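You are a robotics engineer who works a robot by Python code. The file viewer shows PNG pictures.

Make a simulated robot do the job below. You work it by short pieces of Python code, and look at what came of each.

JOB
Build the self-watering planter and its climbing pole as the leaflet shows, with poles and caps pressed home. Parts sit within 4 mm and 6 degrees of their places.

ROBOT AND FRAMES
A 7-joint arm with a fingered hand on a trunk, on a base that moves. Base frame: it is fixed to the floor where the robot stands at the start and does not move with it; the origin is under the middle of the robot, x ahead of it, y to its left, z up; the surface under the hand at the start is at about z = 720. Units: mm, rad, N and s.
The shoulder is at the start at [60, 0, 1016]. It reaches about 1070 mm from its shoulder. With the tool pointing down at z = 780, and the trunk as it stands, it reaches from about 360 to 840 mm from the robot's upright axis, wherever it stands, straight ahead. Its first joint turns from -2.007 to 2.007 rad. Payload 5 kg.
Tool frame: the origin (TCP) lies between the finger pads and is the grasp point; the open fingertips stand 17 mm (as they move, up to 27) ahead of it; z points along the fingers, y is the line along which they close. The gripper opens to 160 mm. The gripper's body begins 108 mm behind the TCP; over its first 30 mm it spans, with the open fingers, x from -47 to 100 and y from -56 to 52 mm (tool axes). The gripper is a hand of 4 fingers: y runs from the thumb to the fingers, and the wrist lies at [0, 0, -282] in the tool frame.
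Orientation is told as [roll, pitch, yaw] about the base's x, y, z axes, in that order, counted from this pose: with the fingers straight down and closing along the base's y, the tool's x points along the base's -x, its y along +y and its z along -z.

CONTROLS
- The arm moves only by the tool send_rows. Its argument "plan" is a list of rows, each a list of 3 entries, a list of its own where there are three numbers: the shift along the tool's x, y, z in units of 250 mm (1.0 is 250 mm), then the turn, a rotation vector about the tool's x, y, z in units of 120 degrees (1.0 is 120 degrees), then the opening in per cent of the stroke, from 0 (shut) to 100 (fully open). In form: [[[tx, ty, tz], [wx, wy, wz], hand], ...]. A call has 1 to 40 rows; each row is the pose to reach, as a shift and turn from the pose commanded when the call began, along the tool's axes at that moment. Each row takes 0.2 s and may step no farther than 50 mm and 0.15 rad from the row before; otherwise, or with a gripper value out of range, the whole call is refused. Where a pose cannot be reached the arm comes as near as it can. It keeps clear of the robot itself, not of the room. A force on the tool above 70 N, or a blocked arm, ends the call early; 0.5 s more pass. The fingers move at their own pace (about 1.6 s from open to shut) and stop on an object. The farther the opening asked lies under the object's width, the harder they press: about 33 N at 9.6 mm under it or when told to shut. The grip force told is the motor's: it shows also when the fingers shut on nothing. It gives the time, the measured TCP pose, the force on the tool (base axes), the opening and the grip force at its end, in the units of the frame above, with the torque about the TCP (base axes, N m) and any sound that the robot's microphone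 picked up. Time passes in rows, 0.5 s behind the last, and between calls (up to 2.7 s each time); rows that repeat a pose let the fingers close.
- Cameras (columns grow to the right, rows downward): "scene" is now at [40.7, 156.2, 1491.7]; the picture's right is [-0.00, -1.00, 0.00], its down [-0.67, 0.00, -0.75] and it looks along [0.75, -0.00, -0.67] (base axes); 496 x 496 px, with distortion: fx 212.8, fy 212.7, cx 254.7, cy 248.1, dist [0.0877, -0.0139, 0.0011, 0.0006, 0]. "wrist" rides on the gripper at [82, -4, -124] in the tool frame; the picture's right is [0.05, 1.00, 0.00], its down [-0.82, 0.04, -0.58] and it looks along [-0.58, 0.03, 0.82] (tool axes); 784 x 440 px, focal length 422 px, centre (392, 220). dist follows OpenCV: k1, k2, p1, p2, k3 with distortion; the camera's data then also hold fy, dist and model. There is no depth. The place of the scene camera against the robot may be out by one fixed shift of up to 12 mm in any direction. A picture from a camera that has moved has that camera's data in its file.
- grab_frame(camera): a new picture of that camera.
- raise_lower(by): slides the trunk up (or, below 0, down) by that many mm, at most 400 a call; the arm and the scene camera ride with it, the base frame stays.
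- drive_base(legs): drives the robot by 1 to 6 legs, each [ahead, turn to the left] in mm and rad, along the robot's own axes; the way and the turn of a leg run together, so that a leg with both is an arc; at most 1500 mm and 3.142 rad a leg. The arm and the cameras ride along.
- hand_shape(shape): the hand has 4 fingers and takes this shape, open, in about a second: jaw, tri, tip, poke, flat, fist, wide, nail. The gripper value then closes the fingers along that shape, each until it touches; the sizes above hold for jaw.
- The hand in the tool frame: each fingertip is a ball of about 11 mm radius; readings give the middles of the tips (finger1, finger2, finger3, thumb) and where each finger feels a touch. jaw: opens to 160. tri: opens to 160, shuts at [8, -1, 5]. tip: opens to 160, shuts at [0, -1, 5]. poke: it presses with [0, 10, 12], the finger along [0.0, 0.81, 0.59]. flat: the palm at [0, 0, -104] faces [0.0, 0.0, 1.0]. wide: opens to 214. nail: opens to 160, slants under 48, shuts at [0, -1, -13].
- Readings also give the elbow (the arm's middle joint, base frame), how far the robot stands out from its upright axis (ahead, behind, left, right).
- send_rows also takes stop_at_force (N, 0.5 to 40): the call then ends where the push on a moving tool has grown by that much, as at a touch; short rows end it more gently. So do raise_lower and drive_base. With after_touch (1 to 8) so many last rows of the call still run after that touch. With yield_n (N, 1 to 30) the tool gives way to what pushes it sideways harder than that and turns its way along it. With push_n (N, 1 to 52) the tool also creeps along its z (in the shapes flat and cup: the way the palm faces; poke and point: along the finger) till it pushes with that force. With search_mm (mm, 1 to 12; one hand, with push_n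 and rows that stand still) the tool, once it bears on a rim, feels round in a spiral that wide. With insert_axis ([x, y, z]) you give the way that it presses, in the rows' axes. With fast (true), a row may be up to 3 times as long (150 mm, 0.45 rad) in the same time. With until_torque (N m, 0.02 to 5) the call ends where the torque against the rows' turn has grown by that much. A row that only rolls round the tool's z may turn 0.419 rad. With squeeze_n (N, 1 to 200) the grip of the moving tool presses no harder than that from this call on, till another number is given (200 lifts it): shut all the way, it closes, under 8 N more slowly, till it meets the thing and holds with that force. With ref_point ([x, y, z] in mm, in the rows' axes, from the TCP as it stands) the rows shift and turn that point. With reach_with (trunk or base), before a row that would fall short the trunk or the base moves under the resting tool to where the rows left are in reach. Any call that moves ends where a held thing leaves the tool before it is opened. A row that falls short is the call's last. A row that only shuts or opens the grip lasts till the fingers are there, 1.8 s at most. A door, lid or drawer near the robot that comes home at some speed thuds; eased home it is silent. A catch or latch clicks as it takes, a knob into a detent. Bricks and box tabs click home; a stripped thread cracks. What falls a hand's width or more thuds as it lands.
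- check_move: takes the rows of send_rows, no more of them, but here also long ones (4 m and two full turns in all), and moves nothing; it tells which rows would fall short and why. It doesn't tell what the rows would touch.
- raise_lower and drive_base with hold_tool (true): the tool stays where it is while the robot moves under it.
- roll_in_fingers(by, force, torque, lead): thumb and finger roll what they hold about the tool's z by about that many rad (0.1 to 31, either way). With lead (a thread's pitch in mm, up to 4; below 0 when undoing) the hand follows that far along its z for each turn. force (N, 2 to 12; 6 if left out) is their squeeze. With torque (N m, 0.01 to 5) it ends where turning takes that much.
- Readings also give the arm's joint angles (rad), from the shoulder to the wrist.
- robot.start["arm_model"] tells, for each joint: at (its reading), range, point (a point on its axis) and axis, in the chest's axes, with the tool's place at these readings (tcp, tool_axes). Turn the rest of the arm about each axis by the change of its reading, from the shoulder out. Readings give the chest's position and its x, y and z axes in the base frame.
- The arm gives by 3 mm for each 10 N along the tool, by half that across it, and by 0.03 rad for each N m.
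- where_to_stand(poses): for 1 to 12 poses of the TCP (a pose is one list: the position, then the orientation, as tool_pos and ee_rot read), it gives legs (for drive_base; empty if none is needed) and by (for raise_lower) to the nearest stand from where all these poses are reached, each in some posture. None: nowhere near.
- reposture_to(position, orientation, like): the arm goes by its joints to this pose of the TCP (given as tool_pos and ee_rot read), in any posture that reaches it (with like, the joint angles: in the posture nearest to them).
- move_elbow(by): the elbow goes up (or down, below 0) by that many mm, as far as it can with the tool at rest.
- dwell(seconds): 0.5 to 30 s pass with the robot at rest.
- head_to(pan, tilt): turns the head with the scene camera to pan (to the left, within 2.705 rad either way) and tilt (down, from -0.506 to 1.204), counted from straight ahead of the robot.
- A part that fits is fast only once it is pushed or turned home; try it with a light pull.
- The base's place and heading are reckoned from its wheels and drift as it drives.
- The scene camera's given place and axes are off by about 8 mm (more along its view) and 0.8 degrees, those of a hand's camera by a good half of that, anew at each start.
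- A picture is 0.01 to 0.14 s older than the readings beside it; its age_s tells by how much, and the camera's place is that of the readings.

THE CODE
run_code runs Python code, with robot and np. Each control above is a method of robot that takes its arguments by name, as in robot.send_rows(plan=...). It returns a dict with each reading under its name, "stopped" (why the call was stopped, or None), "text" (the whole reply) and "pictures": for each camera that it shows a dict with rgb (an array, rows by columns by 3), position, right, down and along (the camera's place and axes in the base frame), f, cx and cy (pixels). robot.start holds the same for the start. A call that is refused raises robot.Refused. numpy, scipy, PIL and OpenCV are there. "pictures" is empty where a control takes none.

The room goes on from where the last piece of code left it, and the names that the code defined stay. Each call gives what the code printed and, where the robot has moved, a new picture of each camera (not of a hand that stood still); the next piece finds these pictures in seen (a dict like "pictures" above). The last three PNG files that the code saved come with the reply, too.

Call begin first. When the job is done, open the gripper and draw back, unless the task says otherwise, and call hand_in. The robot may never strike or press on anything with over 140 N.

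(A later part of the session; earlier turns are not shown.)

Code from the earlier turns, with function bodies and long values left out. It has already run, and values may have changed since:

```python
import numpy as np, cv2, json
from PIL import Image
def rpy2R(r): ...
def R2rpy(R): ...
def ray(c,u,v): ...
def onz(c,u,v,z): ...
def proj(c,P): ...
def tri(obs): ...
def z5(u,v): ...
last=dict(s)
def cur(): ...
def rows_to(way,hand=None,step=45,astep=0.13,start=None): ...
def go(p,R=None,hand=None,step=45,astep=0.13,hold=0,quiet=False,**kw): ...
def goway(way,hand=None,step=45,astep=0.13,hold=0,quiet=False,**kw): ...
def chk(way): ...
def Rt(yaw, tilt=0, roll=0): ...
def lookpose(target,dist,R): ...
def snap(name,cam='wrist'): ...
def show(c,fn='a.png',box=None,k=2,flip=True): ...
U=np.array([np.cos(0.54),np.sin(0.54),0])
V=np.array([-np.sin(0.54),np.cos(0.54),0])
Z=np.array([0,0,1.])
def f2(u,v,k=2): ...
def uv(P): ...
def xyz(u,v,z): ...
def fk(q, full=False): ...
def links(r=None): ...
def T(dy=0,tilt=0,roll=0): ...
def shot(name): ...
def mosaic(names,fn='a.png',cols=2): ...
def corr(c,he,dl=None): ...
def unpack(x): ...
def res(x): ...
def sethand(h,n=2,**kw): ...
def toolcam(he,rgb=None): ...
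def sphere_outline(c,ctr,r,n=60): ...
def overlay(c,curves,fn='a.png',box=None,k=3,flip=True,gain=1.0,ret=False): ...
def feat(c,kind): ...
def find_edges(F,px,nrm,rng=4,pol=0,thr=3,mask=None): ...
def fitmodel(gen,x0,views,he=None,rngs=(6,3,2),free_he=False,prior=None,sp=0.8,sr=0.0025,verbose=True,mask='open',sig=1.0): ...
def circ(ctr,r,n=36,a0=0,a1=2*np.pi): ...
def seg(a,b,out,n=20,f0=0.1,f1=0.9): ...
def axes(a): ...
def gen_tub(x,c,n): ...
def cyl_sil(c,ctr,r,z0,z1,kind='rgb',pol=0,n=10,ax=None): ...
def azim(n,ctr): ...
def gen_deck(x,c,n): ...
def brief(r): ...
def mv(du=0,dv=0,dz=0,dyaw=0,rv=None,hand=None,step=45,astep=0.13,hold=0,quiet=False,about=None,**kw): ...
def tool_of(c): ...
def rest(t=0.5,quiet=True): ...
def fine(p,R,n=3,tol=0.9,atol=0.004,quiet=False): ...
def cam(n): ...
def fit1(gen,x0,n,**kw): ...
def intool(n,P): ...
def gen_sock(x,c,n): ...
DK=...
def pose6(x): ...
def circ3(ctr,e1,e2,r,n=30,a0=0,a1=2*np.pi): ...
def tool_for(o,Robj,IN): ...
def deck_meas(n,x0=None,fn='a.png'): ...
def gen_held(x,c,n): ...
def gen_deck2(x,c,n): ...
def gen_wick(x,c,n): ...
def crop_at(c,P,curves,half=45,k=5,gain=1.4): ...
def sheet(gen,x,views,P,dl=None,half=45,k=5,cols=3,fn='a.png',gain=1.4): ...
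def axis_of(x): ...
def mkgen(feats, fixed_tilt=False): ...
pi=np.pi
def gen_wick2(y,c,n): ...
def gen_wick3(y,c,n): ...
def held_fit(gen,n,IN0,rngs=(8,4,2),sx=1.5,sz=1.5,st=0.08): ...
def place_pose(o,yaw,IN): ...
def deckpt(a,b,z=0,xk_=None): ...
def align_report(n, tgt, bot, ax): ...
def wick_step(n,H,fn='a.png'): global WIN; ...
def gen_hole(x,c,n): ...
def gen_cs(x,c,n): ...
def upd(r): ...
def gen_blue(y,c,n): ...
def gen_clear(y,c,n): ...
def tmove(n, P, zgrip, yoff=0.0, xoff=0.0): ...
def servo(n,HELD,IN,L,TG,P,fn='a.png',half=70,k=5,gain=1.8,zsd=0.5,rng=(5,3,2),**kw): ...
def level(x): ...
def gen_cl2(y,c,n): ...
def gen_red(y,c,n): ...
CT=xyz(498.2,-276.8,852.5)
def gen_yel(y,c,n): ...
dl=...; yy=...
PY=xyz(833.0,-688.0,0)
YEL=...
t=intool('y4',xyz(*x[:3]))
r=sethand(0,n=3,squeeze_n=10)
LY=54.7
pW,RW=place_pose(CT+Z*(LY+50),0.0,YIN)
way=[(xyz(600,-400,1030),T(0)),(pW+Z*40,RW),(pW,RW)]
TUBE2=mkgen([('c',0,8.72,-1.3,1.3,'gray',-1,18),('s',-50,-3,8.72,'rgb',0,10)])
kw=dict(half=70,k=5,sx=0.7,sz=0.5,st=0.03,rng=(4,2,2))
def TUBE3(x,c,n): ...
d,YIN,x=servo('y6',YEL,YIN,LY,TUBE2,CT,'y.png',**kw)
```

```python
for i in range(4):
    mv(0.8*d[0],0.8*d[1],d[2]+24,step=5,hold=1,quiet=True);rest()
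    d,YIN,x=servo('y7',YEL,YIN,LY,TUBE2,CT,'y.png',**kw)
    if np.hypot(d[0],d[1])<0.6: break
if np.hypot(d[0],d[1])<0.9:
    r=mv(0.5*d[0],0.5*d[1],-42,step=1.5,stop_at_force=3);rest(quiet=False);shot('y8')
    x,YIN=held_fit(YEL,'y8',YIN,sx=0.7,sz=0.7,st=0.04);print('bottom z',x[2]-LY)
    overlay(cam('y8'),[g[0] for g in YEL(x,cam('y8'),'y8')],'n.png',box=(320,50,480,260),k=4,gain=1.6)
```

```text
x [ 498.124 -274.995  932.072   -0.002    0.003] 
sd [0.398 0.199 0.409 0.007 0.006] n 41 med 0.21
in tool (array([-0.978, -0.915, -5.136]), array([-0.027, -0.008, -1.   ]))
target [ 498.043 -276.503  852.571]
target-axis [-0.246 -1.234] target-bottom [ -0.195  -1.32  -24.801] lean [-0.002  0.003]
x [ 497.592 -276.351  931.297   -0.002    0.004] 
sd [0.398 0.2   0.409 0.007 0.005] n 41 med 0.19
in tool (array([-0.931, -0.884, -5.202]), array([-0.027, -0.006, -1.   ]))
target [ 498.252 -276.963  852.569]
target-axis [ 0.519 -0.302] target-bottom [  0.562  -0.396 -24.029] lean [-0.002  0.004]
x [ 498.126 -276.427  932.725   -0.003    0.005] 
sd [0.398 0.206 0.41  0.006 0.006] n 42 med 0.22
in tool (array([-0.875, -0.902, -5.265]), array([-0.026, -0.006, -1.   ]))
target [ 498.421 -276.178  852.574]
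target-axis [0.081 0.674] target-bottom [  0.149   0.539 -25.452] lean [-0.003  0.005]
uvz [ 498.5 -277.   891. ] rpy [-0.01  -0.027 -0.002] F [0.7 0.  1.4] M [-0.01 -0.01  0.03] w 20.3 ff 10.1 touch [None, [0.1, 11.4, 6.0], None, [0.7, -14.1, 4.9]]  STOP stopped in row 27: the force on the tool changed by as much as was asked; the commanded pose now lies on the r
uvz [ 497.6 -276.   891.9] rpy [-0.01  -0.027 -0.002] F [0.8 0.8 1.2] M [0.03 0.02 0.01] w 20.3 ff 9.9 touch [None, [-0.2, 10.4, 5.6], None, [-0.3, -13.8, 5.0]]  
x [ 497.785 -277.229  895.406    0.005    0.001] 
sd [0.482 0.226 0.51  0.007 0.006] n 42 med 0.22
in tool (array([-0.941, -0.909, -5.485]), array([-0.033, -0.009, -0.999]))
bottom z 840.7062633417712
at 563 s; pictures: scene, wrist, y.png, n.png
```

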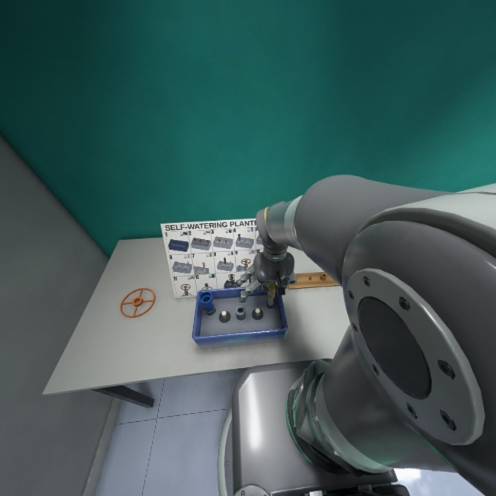

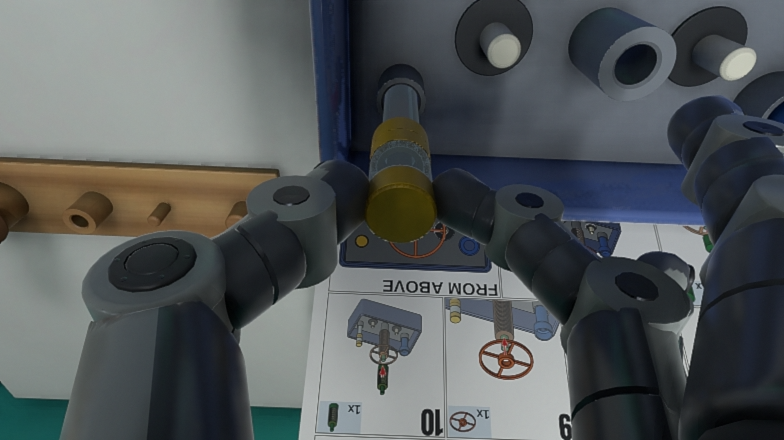

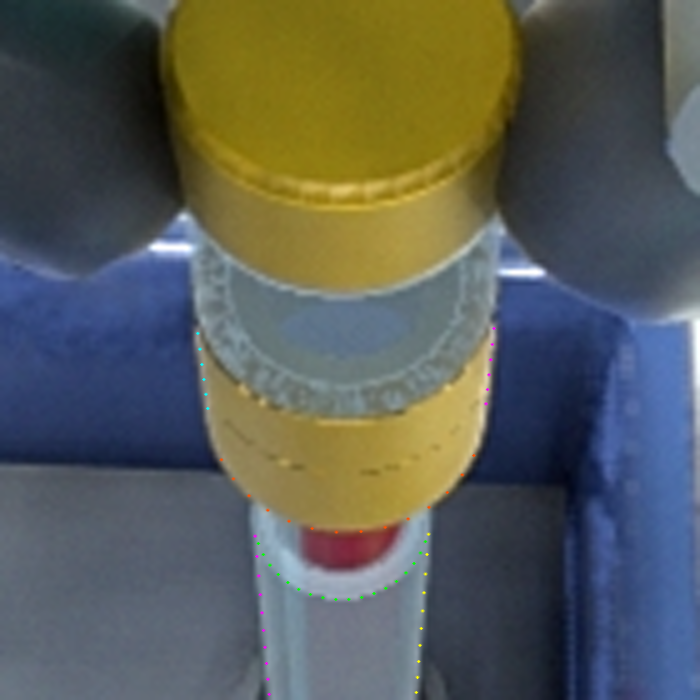

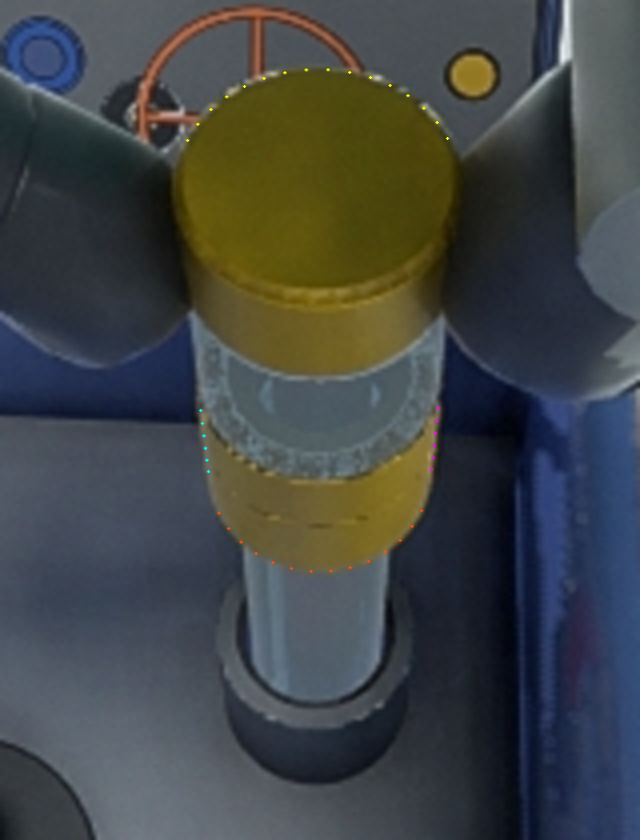

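```python
r=sethand(0,n=3,squeeze_n=22);brief(r)
def press(step=2.0,fmax=25,nmax=10):
    z0=None;out=[]
    for i in range(nmax):
        r=mv(dz=-step,step=1,hold=2,quiet=True);F=uv(r['force']);fk_=links()[-1]
        ex=[l for l in r['text'].split('\n') if any(w in l.lower() for w in ('sound','heard','click','thud','snap','crack'))]
        print(i,'z',r['tool_pos'][2],'fk',round(fk_[2],1),'F',np.round(F,1),'tipz',r['fingertips'][1][2],r['fingertips'][3][2],[t and t[2] for t in r.get('touch',[])],ex,r['stopped'] or '')
        if F[2]>fmax or r['stopped']: break
    return i+1
n=press(1.5,22,8);shot('y9');x,_=held_fit(YEL,'y9',YIN,sx=0.7,sz=2,st=0.04);print('bottom z',x[2]-LY)
```

```text
uvz [ 497.6 -276.   891.8] rpy [-0.01  -0.027 -0.002] F [0.1 0.1 0.4] M [-0.01  0.03 -0.01] w 19.7 ff 21.4 touch [None, [-0.2, 10.4, 5.4], None, [-0.7, -14.0, 3.7]]  
0 z 888.8 fk 889.8 F [-0.2  1.2  4.9] tipz 5.8 4.3 [None, 5.7, None, 3.9] [] 
1 z 888.7 fk 889.2 F [-1.1 -0.3  6.2] tipz 5.8 4.3 [None, 6.5, None, 3.4] [] 
2 z 889.0 fk 889.5 F [-0.3  0.1  8.5] tipz 5.8 4.3 [None, 5.7, None, 3.1] [] 
3 z 888.8 fk 888.0 F [ 0.4  0.5 11. ] tipz 5.8 4.3 [None, 5.8, None, 3.9] ['heard: snap'] 
4 z 888.7 fk 887.6 F [-0.7  0.5 17.5] tipz 5.2 3.1 [None, 4.6, None, 2.6] [] 
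5 z 888.4 fk 887.3 F [ 0.3  0.2 19. ] tipz 5.2 3.1 [None, 5.0, None, 3.1] [] 
6 z 887.9 fk 887.2 F [-0.2  0.3 24.7] tipz 5.2 3.1 [None, 5.8, None, 3.4] [] 
x [ 499.459 -276.519  896.353    0.011    0.001] 
sd [0.65  0.221 0.694 0.009 0.006] n 41 med 0.22
in tool (array([-1.033, -0.775, -7.717]), array([-0.045, -0.01 , -0.999]))
bottom z 841.6533298669308
at 571 s; pictures: scene, wrist
```

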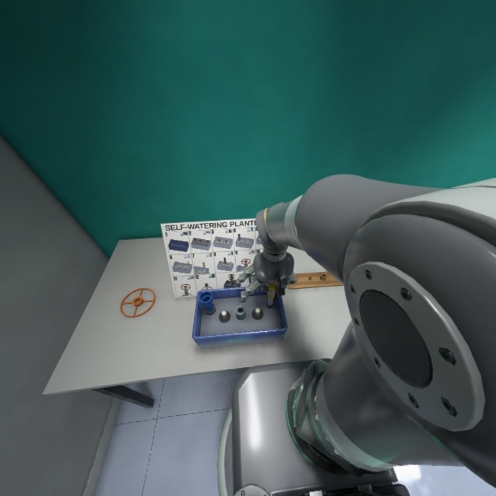

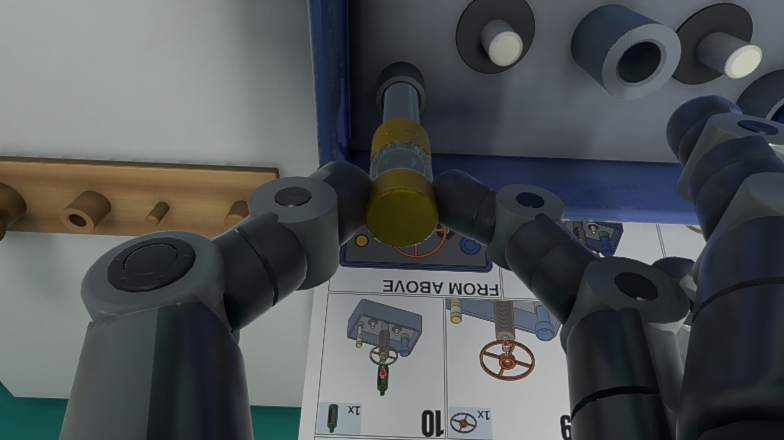

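```python
mv(dz=7,step=2,hold=1)
r=sethand(26,n=2);brief(r)
mv(dz=50,step=8,stop_at_force=4);rest();shot('y10')
fit1(YEL,[498,-277,895,0,0],'y10',rngs=(5,3,2))
def gen_brown(y,c,n):
    u,v,zt,rs,zs,rb,zb=y
    return mkgen([('c',zt,rs-0.5,pi-1.2,pi+1.2,'green',-1,8),('s',zs+10,zt-4,rs,'green',-1,6),('c',zs,rs,-1.1,1.1,'green',-1,8),('s',790,870,rb,'red',-1,12),('c',zs,rb-0.3,pi-1.5,pi-0.7,'red',-1,5),('c',zs,rb-0.3,pi+0.7,pi+1.5,'red',-1,5)])([u,v,0],c,n)
ybr,_,dl=fitmodel(gen_brown,[618.5,-593.7,919.5,8.5,885,22.5,760],['c1','c4','c5','c6','c7','c8','c9','r2'],rngs=(4,3,2),prior=lambda y:y[6]-760)
sheet(gen_brown,ybr,['c4','c9','r2'],xyz(618.5,-593.7,830),dl,half=130,k=2,fn='y.png')
def gen_green(y,c,n):
    u,v,zt,rs,zs,rb,zb=y
    return mkgen([('c',zt,rs-0.5,pi-1.2,pi+1.2,'green',-1,8),('s',zs+14,zt-4,rs,'green',-1,6),('c',zs,rs,-1.1,1.1,'rgb',0,8),('s',760,825,rb,'green',-1,12),('c',zb,rb,-1.1,1.1,'green',-1,10)])([u,v,0],c,n)
ygr,_,dl=fitmodel(gen_green,[619,-673.6,871,8.5,836,22.5,731],['c1','c6','c7','c8','c9','r2','w1'],rngs=(4,3,2))
sheet(gen_green,ygr,['c7','c9','r2'],xyz(619,-673.6,800),dl,half=100,k=2.5,fn='n.png')
```

```text
uvz [ 498.4 -276.7  889. ] rpy [-0.009 -0.031 -0.003] F [0.  0.  6.7] M [ 0.06 -0.01  0.03] w 21.1 ff 22.1 touch [None, [0.3, 11.3, 6.4], None, [0.3, -13.1, 2.9]]  
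uvz [ 498.4 -276.7  889. ] rpy [-0.011 -0.029 -0.001] F [ 0.7  1.2 -0.4] M [ 0.03 -0.04  0.01] w 43.2 ff 0.1   
uvz [ 498.5 -276.3  936.2] rpy [-0.011 -0.029 -0.001] F [-0.1 -0.3  0.3] M [-0.01 -0.   -0.01] w 43.3 ff 0.1   
x [ 495.839 -278.713  902.963   -0.032    0.   ] 
sd [2.089 0.27  3.174 0.022 0.006] n 42 med 0.16
x [ 618.686 -593.362  919.622    8.547  885.071   21.324  760.   ] 
sd [0.374 0.368 0.518 0.088 0.559 0.1   1.   ] n 400 med 0.23
x [ 618.958 -673.542  871.767    8.522  836.89    21.358  730.753] 
sd [0.441 0.401 0.613 0.116 0.675 0.094 0.932] n 378 med 0.19
at 577 s; pictures: scene, wrist, y.png, n.png
```

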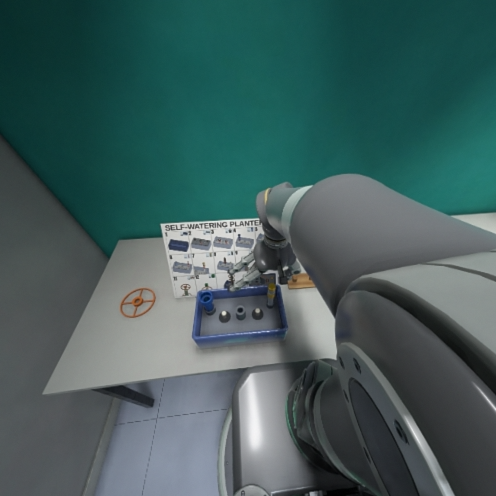

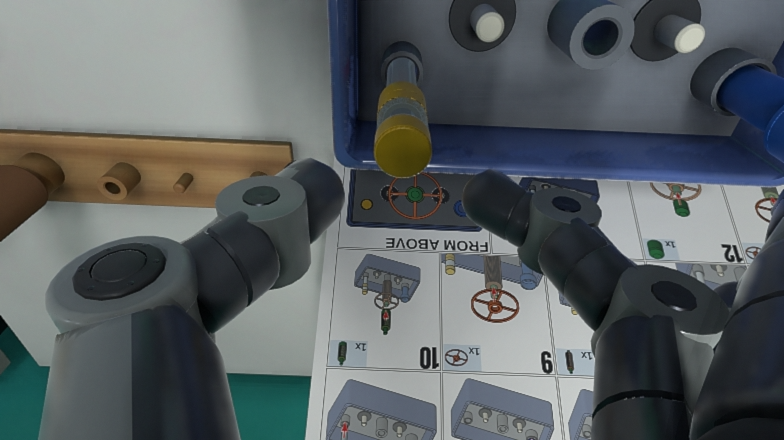

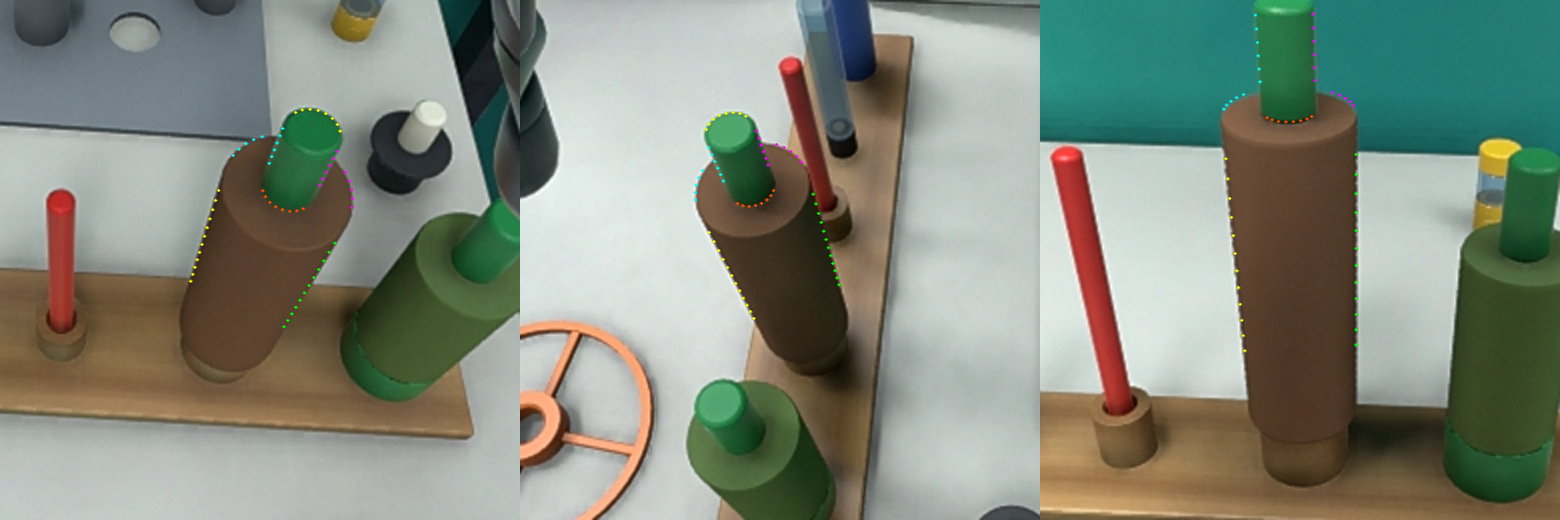

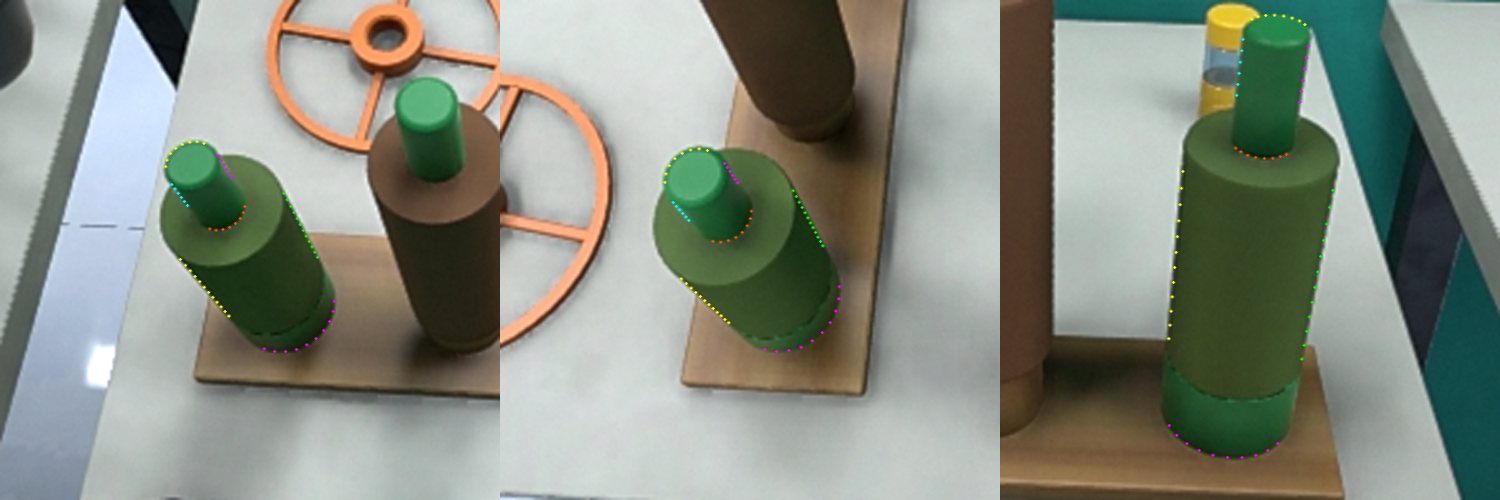

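```python
brief(upd(robot.raise_lower(by=90)))
PP=xyz(618.7,-593.4,0)
go(xyz(560,-420,1040),T(-1.0),hand=42,hold=1)
go(PP+Z*1000,T(-pi/2),hold=2);rest();print(links(),last['joint angles'])
go(PP+Z*945,T(-pi/2),step=15,hold=1,stop_at_force=4);fine(PP+Z*945,T(-pi/2));shot('q1')
# origin: the shoulder's centre
def gen_br2(y,c,n):
    return mkgen([('c',34.55,8.05,pi-1.2,pi+1.2,'green',-1,10),('c',0,8.55,-1.1,1.1,'green',-1,10),('s',-115,-10,21.35,'rgb',0,14),('c',y[5],21.0,-1.0,1.0,'rgb',0,14)])(y[:5],c,n)
y=fit1(gen_br2,[618.7,-593.4,885.1,0,0,-124],'q1',rngs=(5,3,2),prior=lambda y:np.r_[(y[2]-885.1)/0.7,y[3]/0.004,y[4]/0.004]);print(intool('q1',xyz(*y[:3])))
overlay(cam('q1'),[g[0] for g in gen_br2(y,cam('q1'),'q1')],'y.png',box=(300,20,500,240),k=4,gain=1.6)
y2=fit1(gen_br2,[618.7,-593.4,885.1,0,0,-124],'r2',rngs=(5,3,2),prior=lambda y:np.r_[(y[2]-885.1)/0.7,y[3]/0.004,y[4]/0.004])
```

```text
uvz [ 500.3 -276.  1025.8] rpy [-0.011 -0.029 -0.001] F [-0.3  0.1  0.6] M [0.01 0.   0.01] w 43.3 ff 0.1   
uvz [ 558.2 -422.4 1040.1] rpy [-0.004  0.004 -0.999] F [ 0.3 -0.7 -0.1] M [ 0.01  0.   -0.02] w 67.6 ff 0.1   
uvz [ 616.4 -591.9  999.6] rpy [ 0.001  0.    -1.569] F [0.5 0.1 1.3] M [-0.04 -0.    0.02] w 67.6 ff 0.0   
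[array([ 176.303, -334.912, 1110.394]), array([ 294.975, -449.578, 1462.555]), array([ 615.352, -595.119, 1282.757]), array([ 616.269, -595.012, 1001.058])] [0.88, 0.342, 0.387, 1.829, -0.469, 1.169, -0.733]
uvz [ 622.2 -592.6  944.9] rpy [ 0.001  0.    -1.568] F [ 0.1 -1.   0.1] M [ 0.   -0.01  0.  ] w 67.6 ff 0.1   
uvz [ 618.1 -594.1  946.3] rpy [ 0.002 -0.001 -1.572] F [-0.4 -0.6 -0.2] M [-0.02  0.02  0.  ] w 67.6 ff 0.2   
x [ 619.428 -593.231  885.714    0.001   -0.003 -134.81 ] 
sd [0.205 0.325 0.645 0.003 0.004 3.725] n 62 med 0.6
[ 0.979  1.311 61.306]
x [ 616.822 -592.482  885.485    0.001   -0.001 -126.849] 
sd [1.326 0.343 0.451 0.004 0.003 1.134] n 62 med 0.35
at 589 s; pictures: scene, wrist, y.png
```

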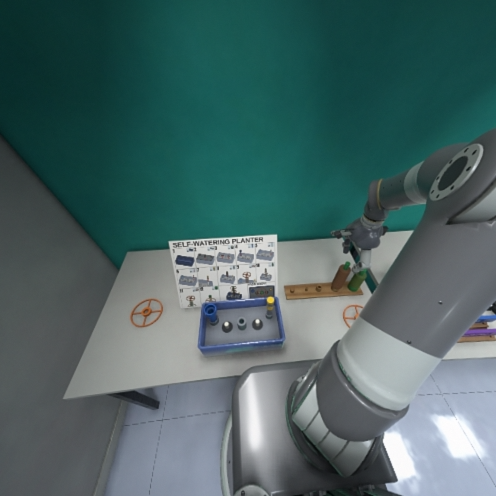

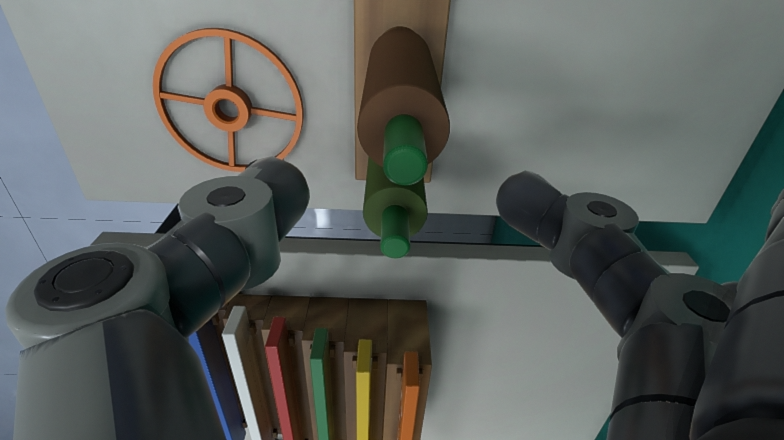

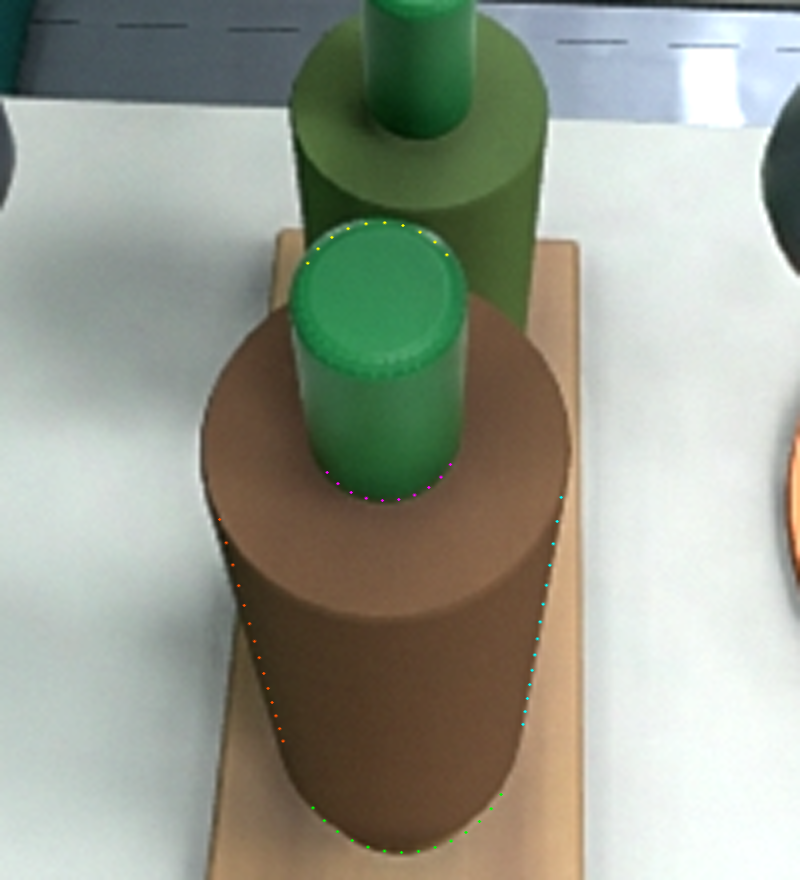

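```python
d=tmove('q1',xyz(*y[:3]),-9);mv(0.7*d[0],0.7*d[1],d[2],step=5,stop_at_force=4,hold=1);rest(quiet=False);shot('q2')
def gen_br3(y,c,n):
    return mkgen([('c',34.55,y[7],pi-1.2,pi+1.2,'green',-1,10),('c',0,8.55,-1.1,1.1,'green',-1,10),('s',-115,-30,y[5],'rgb',0,14),('c',-127,y[6],-1.0,1.0,'rgb',0,14)])(y[:5],c,n)
y,_,_=fitmodel(gen_br3,[618.7,-593.4,885.1,0,0,22,22,8.3],['q1','q2'],rngs=(5,3,2),mask=None,prior=lambda y:np.r_[(y[2]-885.1)/0.5,y[3]/0.002,y[4]/0.002])
BRN=mkgen([('c',34.55,y[7],pi-1.2,pi+1.2,'green',-1,10),('c',0,8.55,-1.1,1.1,'green',-1,10),('s',-115,-30,y[5],'rgb',0,14),('c',-127,y[6],-1.0,1.0,'rgb',0,14)]);BY=y.copy()
x=fit1(BRN,[618.7,-593.4,885.1,0,0],'q2',rngs=(5,3,2),prior=lambda y:(y[2]-885.1)/0.7);t=intool('q2',xyz(*x[:3]));print(t)
if max(abs(t[:2]))>1.2: mv(*(0.6*tmove('q2',xyz(*x[:3]),t[2])),hold=2)
r=sethand(0,n=3,squeeze_n=14);brief(r);rest(0.5);shot('q3')
x,QIN=held_fit(BRN,'q3',(np.array([0,0,t[2]]),np.array([0,0,-1.])),sx=1,sz=0.7)
r=mv(dz=45,step=3,stop_at_force=4);rest(1.0,quiet=False);shot('q4')
x,QIN=held_fit(BRN,'q4',QIN,sx=1,sz=0.7)
overlay(cam('q4'),[g[0] for g in BRN(x,cam('q4'),'q4')],'y.png',box=(290,20,530,340),k=3,gain=1.6)
```

```text
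uvz [ 619.  -592.7  875.1] rpy [ 0.002  0.001 -1.572] F [-0.5 -0.1 -0.1] M [ 0.   -0.01 -0.02] w 67.6 ff 0.2   
uvz [ 618.8 -592.7  875.4] rpy [ 0.002 -0.001 -1.572] F [-0.2  0.5  0.2] M [-0.01  0.03 -0.01] w 67.6 ff 0.0   
x [ 619.443 -593.759  885.019   -0.001   -0.      22.085   21.952    8.388] 
sd [0.58  0.666 0.484 0.002 0.002 0.132 0.355 0.249] n 116 med 0.12
x [ 619.184 -594.12   884.699   -0.003   -0.001] 
sd [0.145 0.325 0.487 0.002 0.003] n 55 med 0.13
[ 0.261  0.642 -9.508]
uvz [ 618.9 -592.7  875.1] rpy [ 0.002 -0.001 -1.572] F [0.6 0.  0.3] M [ 0.02 -0.03  0.  ] w 40.4 ff 14.3 touch [None, [0.4, 20.1, 5.6], None, [-0.4, -23.4, 3.1]]  
x [ 617.254 -594.519  884.437   -0.017   -0.006] 
sd [0.148 0.311 0.483 0.002 0.004] n 52 med 0.08
in tool (array([-0.081, -1.363, -9.544]), array([-0.005, -0.017, -1.   ]))
uvz [ 617.6 -593.4  920. ] rpy [ 0.003 -0.001 -1.572] F [-0.7  0.3 -0.9] M [ 0.01 -0.01  0.  ] w 40.4 ff 14.4 touch [None, [0.3, 20.5, 6.1], None, [0.2, -23.8, 4.0]]  
uvz [ 617.5 -593.3  919.7] rpy [ 0.002 -0.001 -1.572] F [-0.1 -0.2 -0.9] M [-0.07  0.03 -0.03] w 40.4 ff 13.9 touch [None, [-0.3, 19.9, 5.5], None, [0.1, -24.0, 3.1]]  
x [ 616.57  -594.062  929.417   -0.015   -0.001] 
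sd [0.116 0.29  0.36  0.002 0.003] n 62 med 0.15
in tool (array([ 0.046, -1.36 , -9.745]), array([ 0.001, -0.016, -1.   ]))
at 600 s; pictures: scene, wrist, y.png
```

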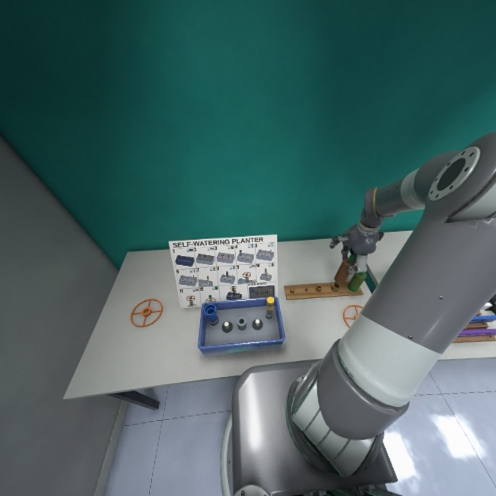

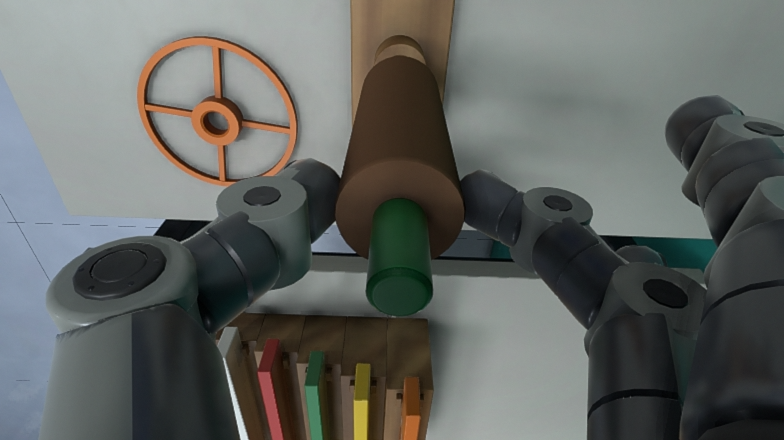

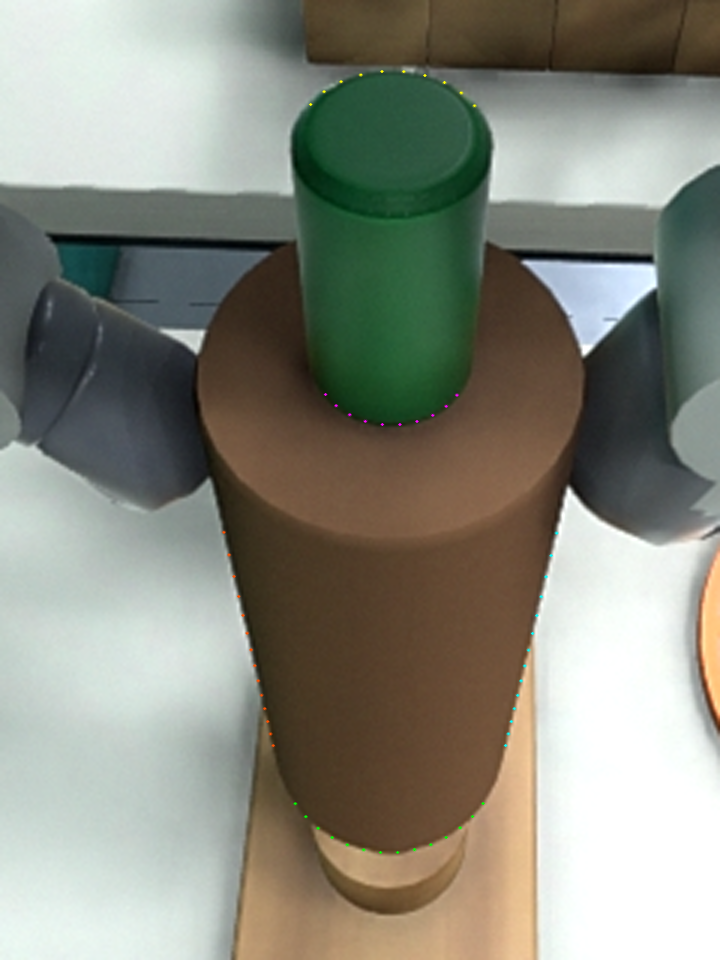

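```python
LQ=155
mv(dz=170,step=20,hold=1)
SC=deckpt(0,0,44.3)
pW,RW=place_pose(SC+Z*(LQ+60),0.0,QIN)
way=[(xyz(560,-380,1090),T(-0.9)),(xyz(470,-175,1085),RW),(pW,RW)];chk(way+[(pW-Z*90,RW)])
goway(way,step=25,hold=2);fine(pW,RW);print(links(),last['joint angles'])
CS=mkgen([('c',0,9.42,-1.1,1.1,'gray',1,14),('c',0,17.25,-1.2,1.2,'gray',-1,18)])
kw=dict(half=80,k=5,sx=0.7,sz=0.5,st=0.03,rng=(4,2,2))
d,QIN,x=servo('q5',BRN,QIN,LQ,CS,SC,'y.png',**kw)
c=robot.grab_frame(camera='scene')['pictures']['scene'];px=proj(c,SC+Z*100)[0].astype(int)
Image.fromarray(cv2.resize(c['rgb'][px[1]-60:px[1]+50,px[0]-60:px[0]+60],None,fx=6,fy=6,interpolation=cv2.INTER_CUBIC)).save('n.png')
```

```text
uvz [ 619.8 -594.9 1088.1] rpy [ 0.003 -0.001 -1.572] F [-0.   0.7 -1.3] M [-0.    0.01  0.01] w 40.4 ff 14.0 touch [None, [0.4, 19.7, 6.2], None, [-0.3, -24.3, 3.0]]  
every row is in reach
fingertips at the last pose, as now bent (base frame): [[411.0, 161.0, 923.0], [471.0, 120.0, 922.0], [462.0, 193.0, 922.0], [502.0, 68.0, 925.0]]
uvz [ 466.6 -167.  1019.1] rpy [-0.018  0.008 -0.001] F [-0.5  0.4 -1. ] M [-0.03 -0.01  0.01] w 40.0 ff 14.3 touch [None, [-0.1, 21.3, 6.7], None, [-0.6, -23.1, 2.6]]  
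uvz [ 469.2 -168.7 1013.7] rpy [-0.014 -0.001  0.001] F [ 0.6  0.2 -1.8] M [ 0.01  0.01 -0.01] w 40.0 ff 14.0 touch [None, [-0.2, 20.9, 5.7], None, [0.3, -23.7, 3.4]]  
[array([ 176.869, -333.38 , 1110.6  ]), array([ 157.433, -298.708, 1497.473]), array([ 468.394, -162.86 , 1294.981]), array([ 468.562, -167.688, 1013.322])] [0.314, -0.147, 0.771, 2.318, -0.19, 1.1, -1.459]
x [ 468.915 -167.994 1022.328   -0.002    0.008] 
sd [0.267 0.123 0.323 0.002 0.002] n 61 med 0.11
in tool (array([ 0.046, -1.094, -9.539]), array([ 0.002, -0.009, -1.   ]))
target [ 468.078 -168.694  808.884]
target-axis [-1.207  1.039] target-bottom [ -1.106   0.563 -58.449] lean [-0.002  0.008]
at 611 s; pictures: scene, wrist, y.png, n.png
```

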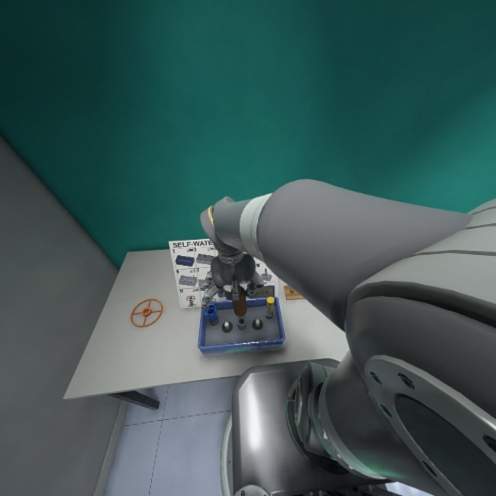

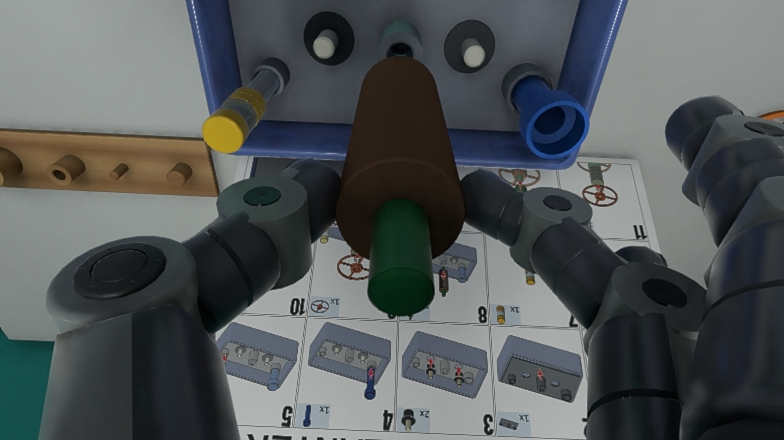

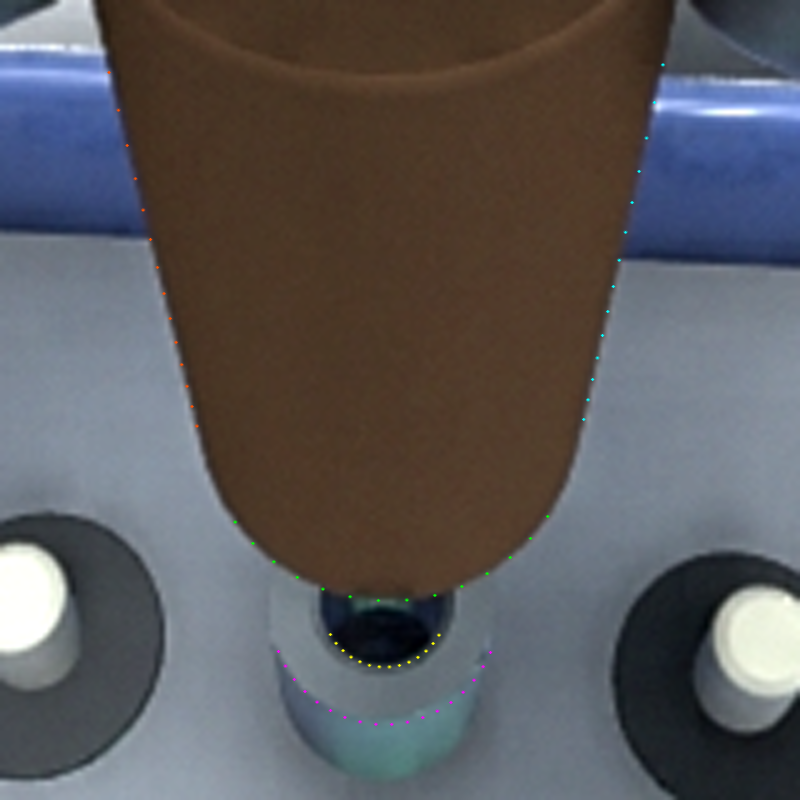

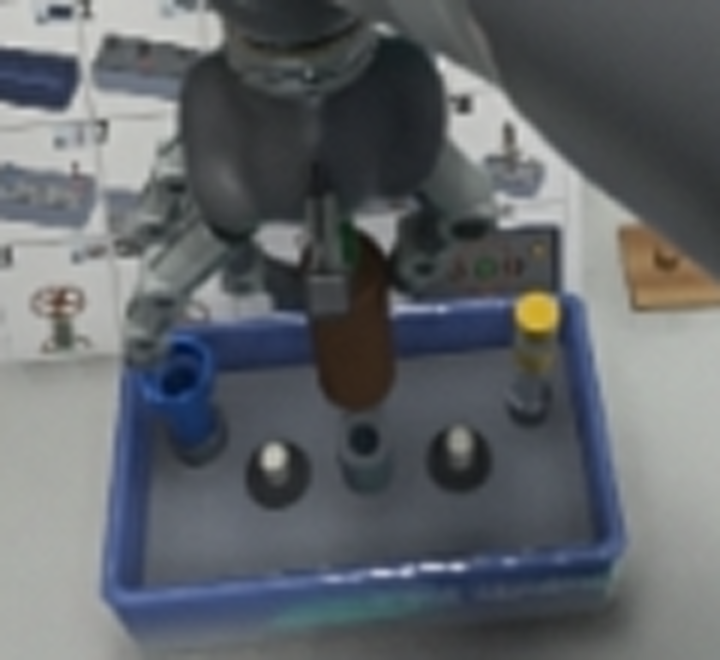

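```python
mv(d[0],d[1],d[2]+25,rv=level(x),about=xyz(*x[:3])-LQ*axis_of(x),step=8,astep=0.02,stop_at_force=3,hold=1);rest()
CS=mkgen([('c',0,17.25,-1.15,1.15,'gray',-1,20),('c',-44.3,17.25,-1.1,1.1,'rgb',0,14)])
d,QIN,x=servo('q6',BRN,QIN,LQ,CS,SC,None,**kw)
CS=mkgen([('c',0,17.25,-0.9,0.9,'gray',-1,20),('c',-44.3,17.25,-1.1,1.1,'rgb',0,16)])
kw['rng']=(2.5,2,2)
for i in range(4):
    mv(0.8*d[0],0.8*d[1],d[2]+8,step=4,hold=1,quiet=True,stop_at_force=3);rest()
    d,QIN,x=servo('q7',BRN,QIN,LQ,CS,SC,'y.png',**kw)
    if np.hypot(d[0],d[1])<0.6: break
```

```text
uvz [ 466.9 -167.3  979.2] rpy [-0.008  0.001 -0.001] F [-0.3 -0.1 -1.3] M [0.01 0.04 0.01] w 40.0 ff 14.1 touch [None, [-0.5, 20.6, 6.5], None, [0.7, -22.5, 2.6]]  
x [ 466.746 -169.72   990.326   -0.      -0.002] 
sd [0.274 0.114 0.32  0.002 0.002] n 62 med 0.12
in tool (array([-0.021, -1.112, -9.413]), array([ 0.001, -0.009, -1.   ]))
target [ 467.603 -169.28   808.889]
target-axis [0.769 0.149] target-bottom [  0.781   0.192 -26.438] lean [-0.    -0.002]
x [ 468.209 -169.219  971.049   -0.002   -0.002] 
sd [0.263 0.11  0.314 0.002 0.002] n 62 med 0.11
in tool (array([-0.06 , -1.093, -9.391]), array([ 0.001, -0.008, -1.   ]))
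target [ 468.787 -169.067  808.892]
target-axis [ 0.235 -0.109] target-bottom [ 0.25  -0.098 -7.158] lean [-0.002 -0.002]
at 615 s; pictures: scene, wrist, y.png
```

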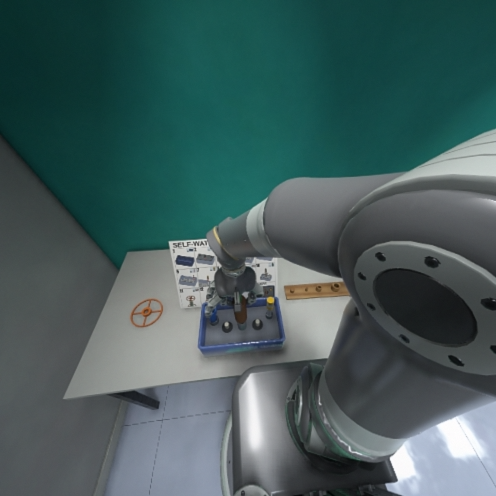

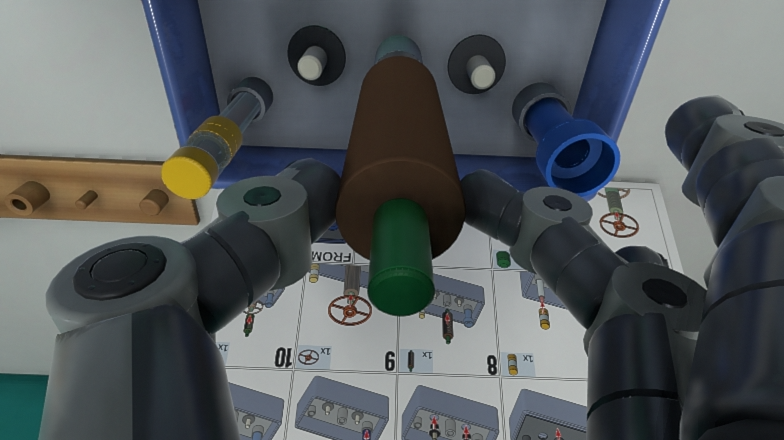

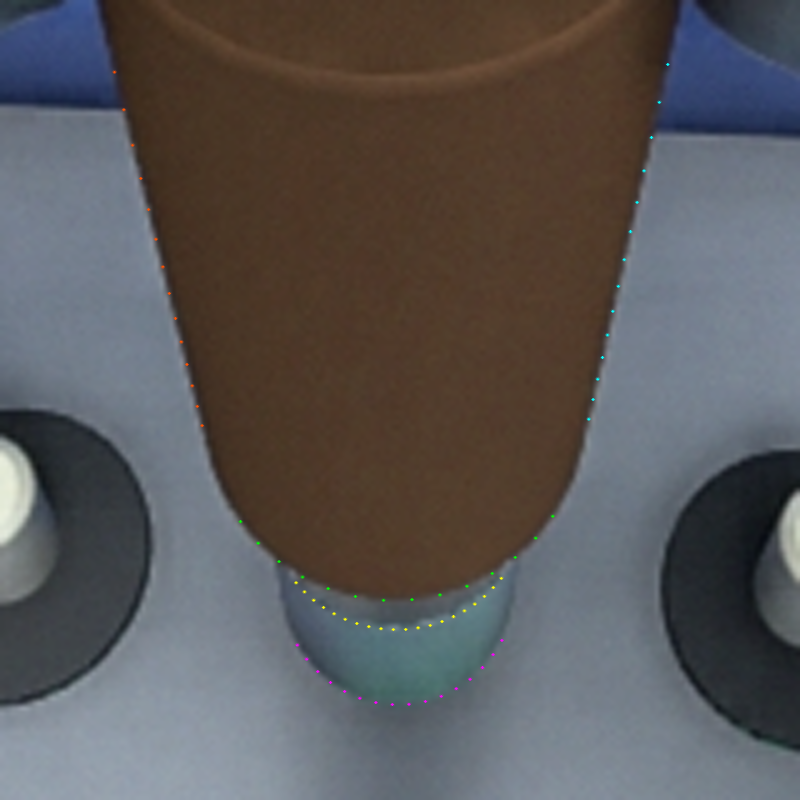

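```python
r=mv(dz=-42,step=1.5,stop_at_force=4);rest(quiet=False);shot('q8');x,QIN=held_fit(BRN,'q8',QIN,sx=0.7,sz=0.7,st=0.03);print('body bottom',x[2]-127)
```

```text
uvz [ 468.6 -169.4  926.2] rpy [-0.007  0.001 -0.001] F [ 0.2 -0.7  0.5] M [ 0.03 -0.03  0.  ] w 40.1 ff 14.3 touch [None, [0.1, 21.6, 5.7], None, [0.6, -22.9, 2.7]]  STOP stopped in row 25: the force on the tool changed by as much as was asked; the commanded pose now lies on the r
    ['heard: snap']
uvz [ 468.6 -169.4  926.2] rpy [-0.007  0.001 -0.001] F [0.1 0.4 1.4] M [ 0.03 -0.02  0.  ] w 40.1 ff 13.9 touch [None, [0.4, 21.3, 6.3], None, [0.4, -23.3, 3.9]]  
x [ 468.326 -169.775  936.818    0.001   -0.003] 
sd [0.283 0.11  0.348 0.002 0.002] n 62 med 0.15
in tool (array([-0.108, -0.957, -9.617]), array([ 0.   , -0.008, -1.   ]))
body bottom 809.8183343423942
at 621 s; pictures: scene, wrist
```

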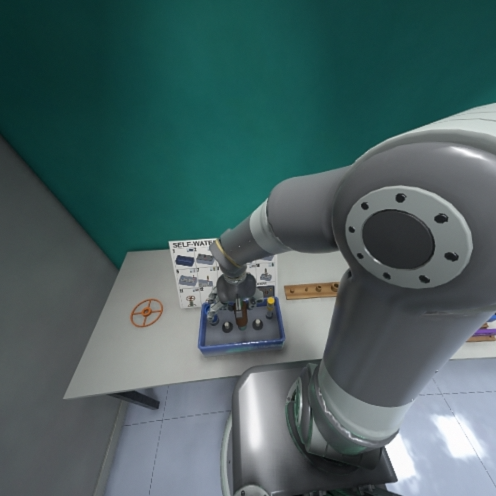

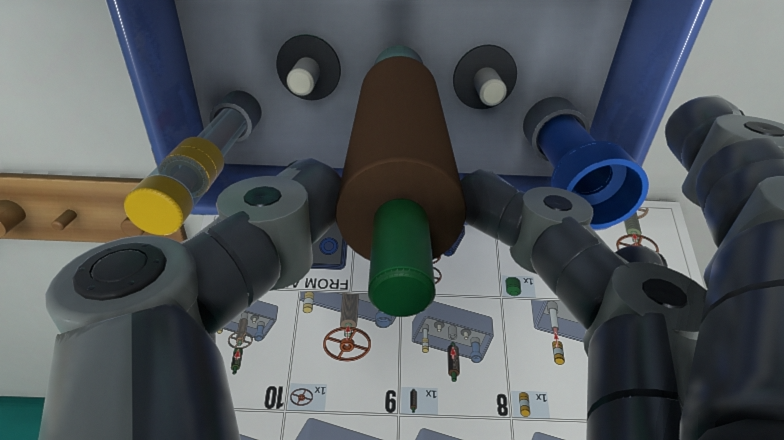

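```python
r=sethand(0,n=2,squeeze_n=24);brief(r)
n=press(2.0,18,6)
mv(dz=2.0*n-1.5,step=2,hold=2)
r=sethand(40,n=2);brief(r)
mv(dz=85,step=8,stop_at_force=4);rest();shot('q9')
TOPS=mkgen([('c',34.55,BY[7],pi-1.2,pi+1.2,'green',-1,10),('c',0,8.55,-1.1,1.1,'green',-1,10),('s',-115,-5,BY[5],'rgb',0,14),('c',-127,BY[6],-1.0,1.0,'rgb',0,14)])
go(xyz(467,-165,1020),T(-pi/2+0.3),hold=2);rest();shot('q10')
xp,_,dl=fitmodel(TOPS,[468,-169,936.5,0,0],['q9','q10'],rngs=(5,3,2),mask=None)
sheet(TOPS,xp,['q9','q10'],xyz(*xp[:3])-Z*20,dl,half=110,k=3,cols=2,fn='y.png')
```

```text
uvz [ 468.6 -169.6  926.1] rpy [-0.007  0.001 -0.001] F [ 0.1 -0.8  0.5] M [ 0.06 -0.02  0.01] w 39.4 ff 23.7 touch [None, [0.5, 20.7, 6.0], None, [0.2, -23.4, 2.8]]  
0 z 925.9 fk 927.0 F [ 0.9 -2.   2.7] tipz 5.5 3.0 [None, 6.5, None, 2.9] [] 
1 z 926.7 fk 926.8 F [ 2.8 -1.3  9.6] tipz 5.5 3.0 [None, 6.4, None, 2.7] [] 
2 z 926.3 fk 926.0 F [-0.6 -1.  14.3] tipz 5.5 3.0 [None, 6.1, None, 3.4] [] 
3 z 925.0 fk 925.1 F [-0.5 -4.9 21.6] tipz 5.1 3.0 [None, 4.9, None, 2.9] [] 
uvz [ 468.  -169.4  925.8] rpy [-0.01  -0.002  0.003] F [ 2.4 -0.9  2.9] M [-0.02 -0.03  0.02] w 40.0 ff 24.1 touch [None, [-0.6, 21.0, 6.5], None, [0.5, -23.7, 2.9]]  
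uvz [ 468.  -169.3  925.8] rpy [-0.006  0.     0.   ] F [-0.  -0.4  0.2] M [0.01 0.02 0.02] w 64.3 ff 0.1   
uvz [ 468.1 -168.5 1009.4] rpy [-0.006 -0.002  0.   ] F [-0.8 -0.3  0.1] M [-0.   -0.04  0.01] w 64.3 ff 0.2   
uvz [ 466.1 -164.  1020.9] rpy [-0.005 -0.007 -1.274] F [0.8 0.1 0.3] M [-0.   -0.02  0.01] w 64.3 ff 0.1   
x [ 466.778 -169.502  935.957   -0.002    0.   ] 
sd [0.629 0.616 0.934 0.003 0.003] n 124 med 0.09
at 636 s; pictures: scene, wrist, y.png
```

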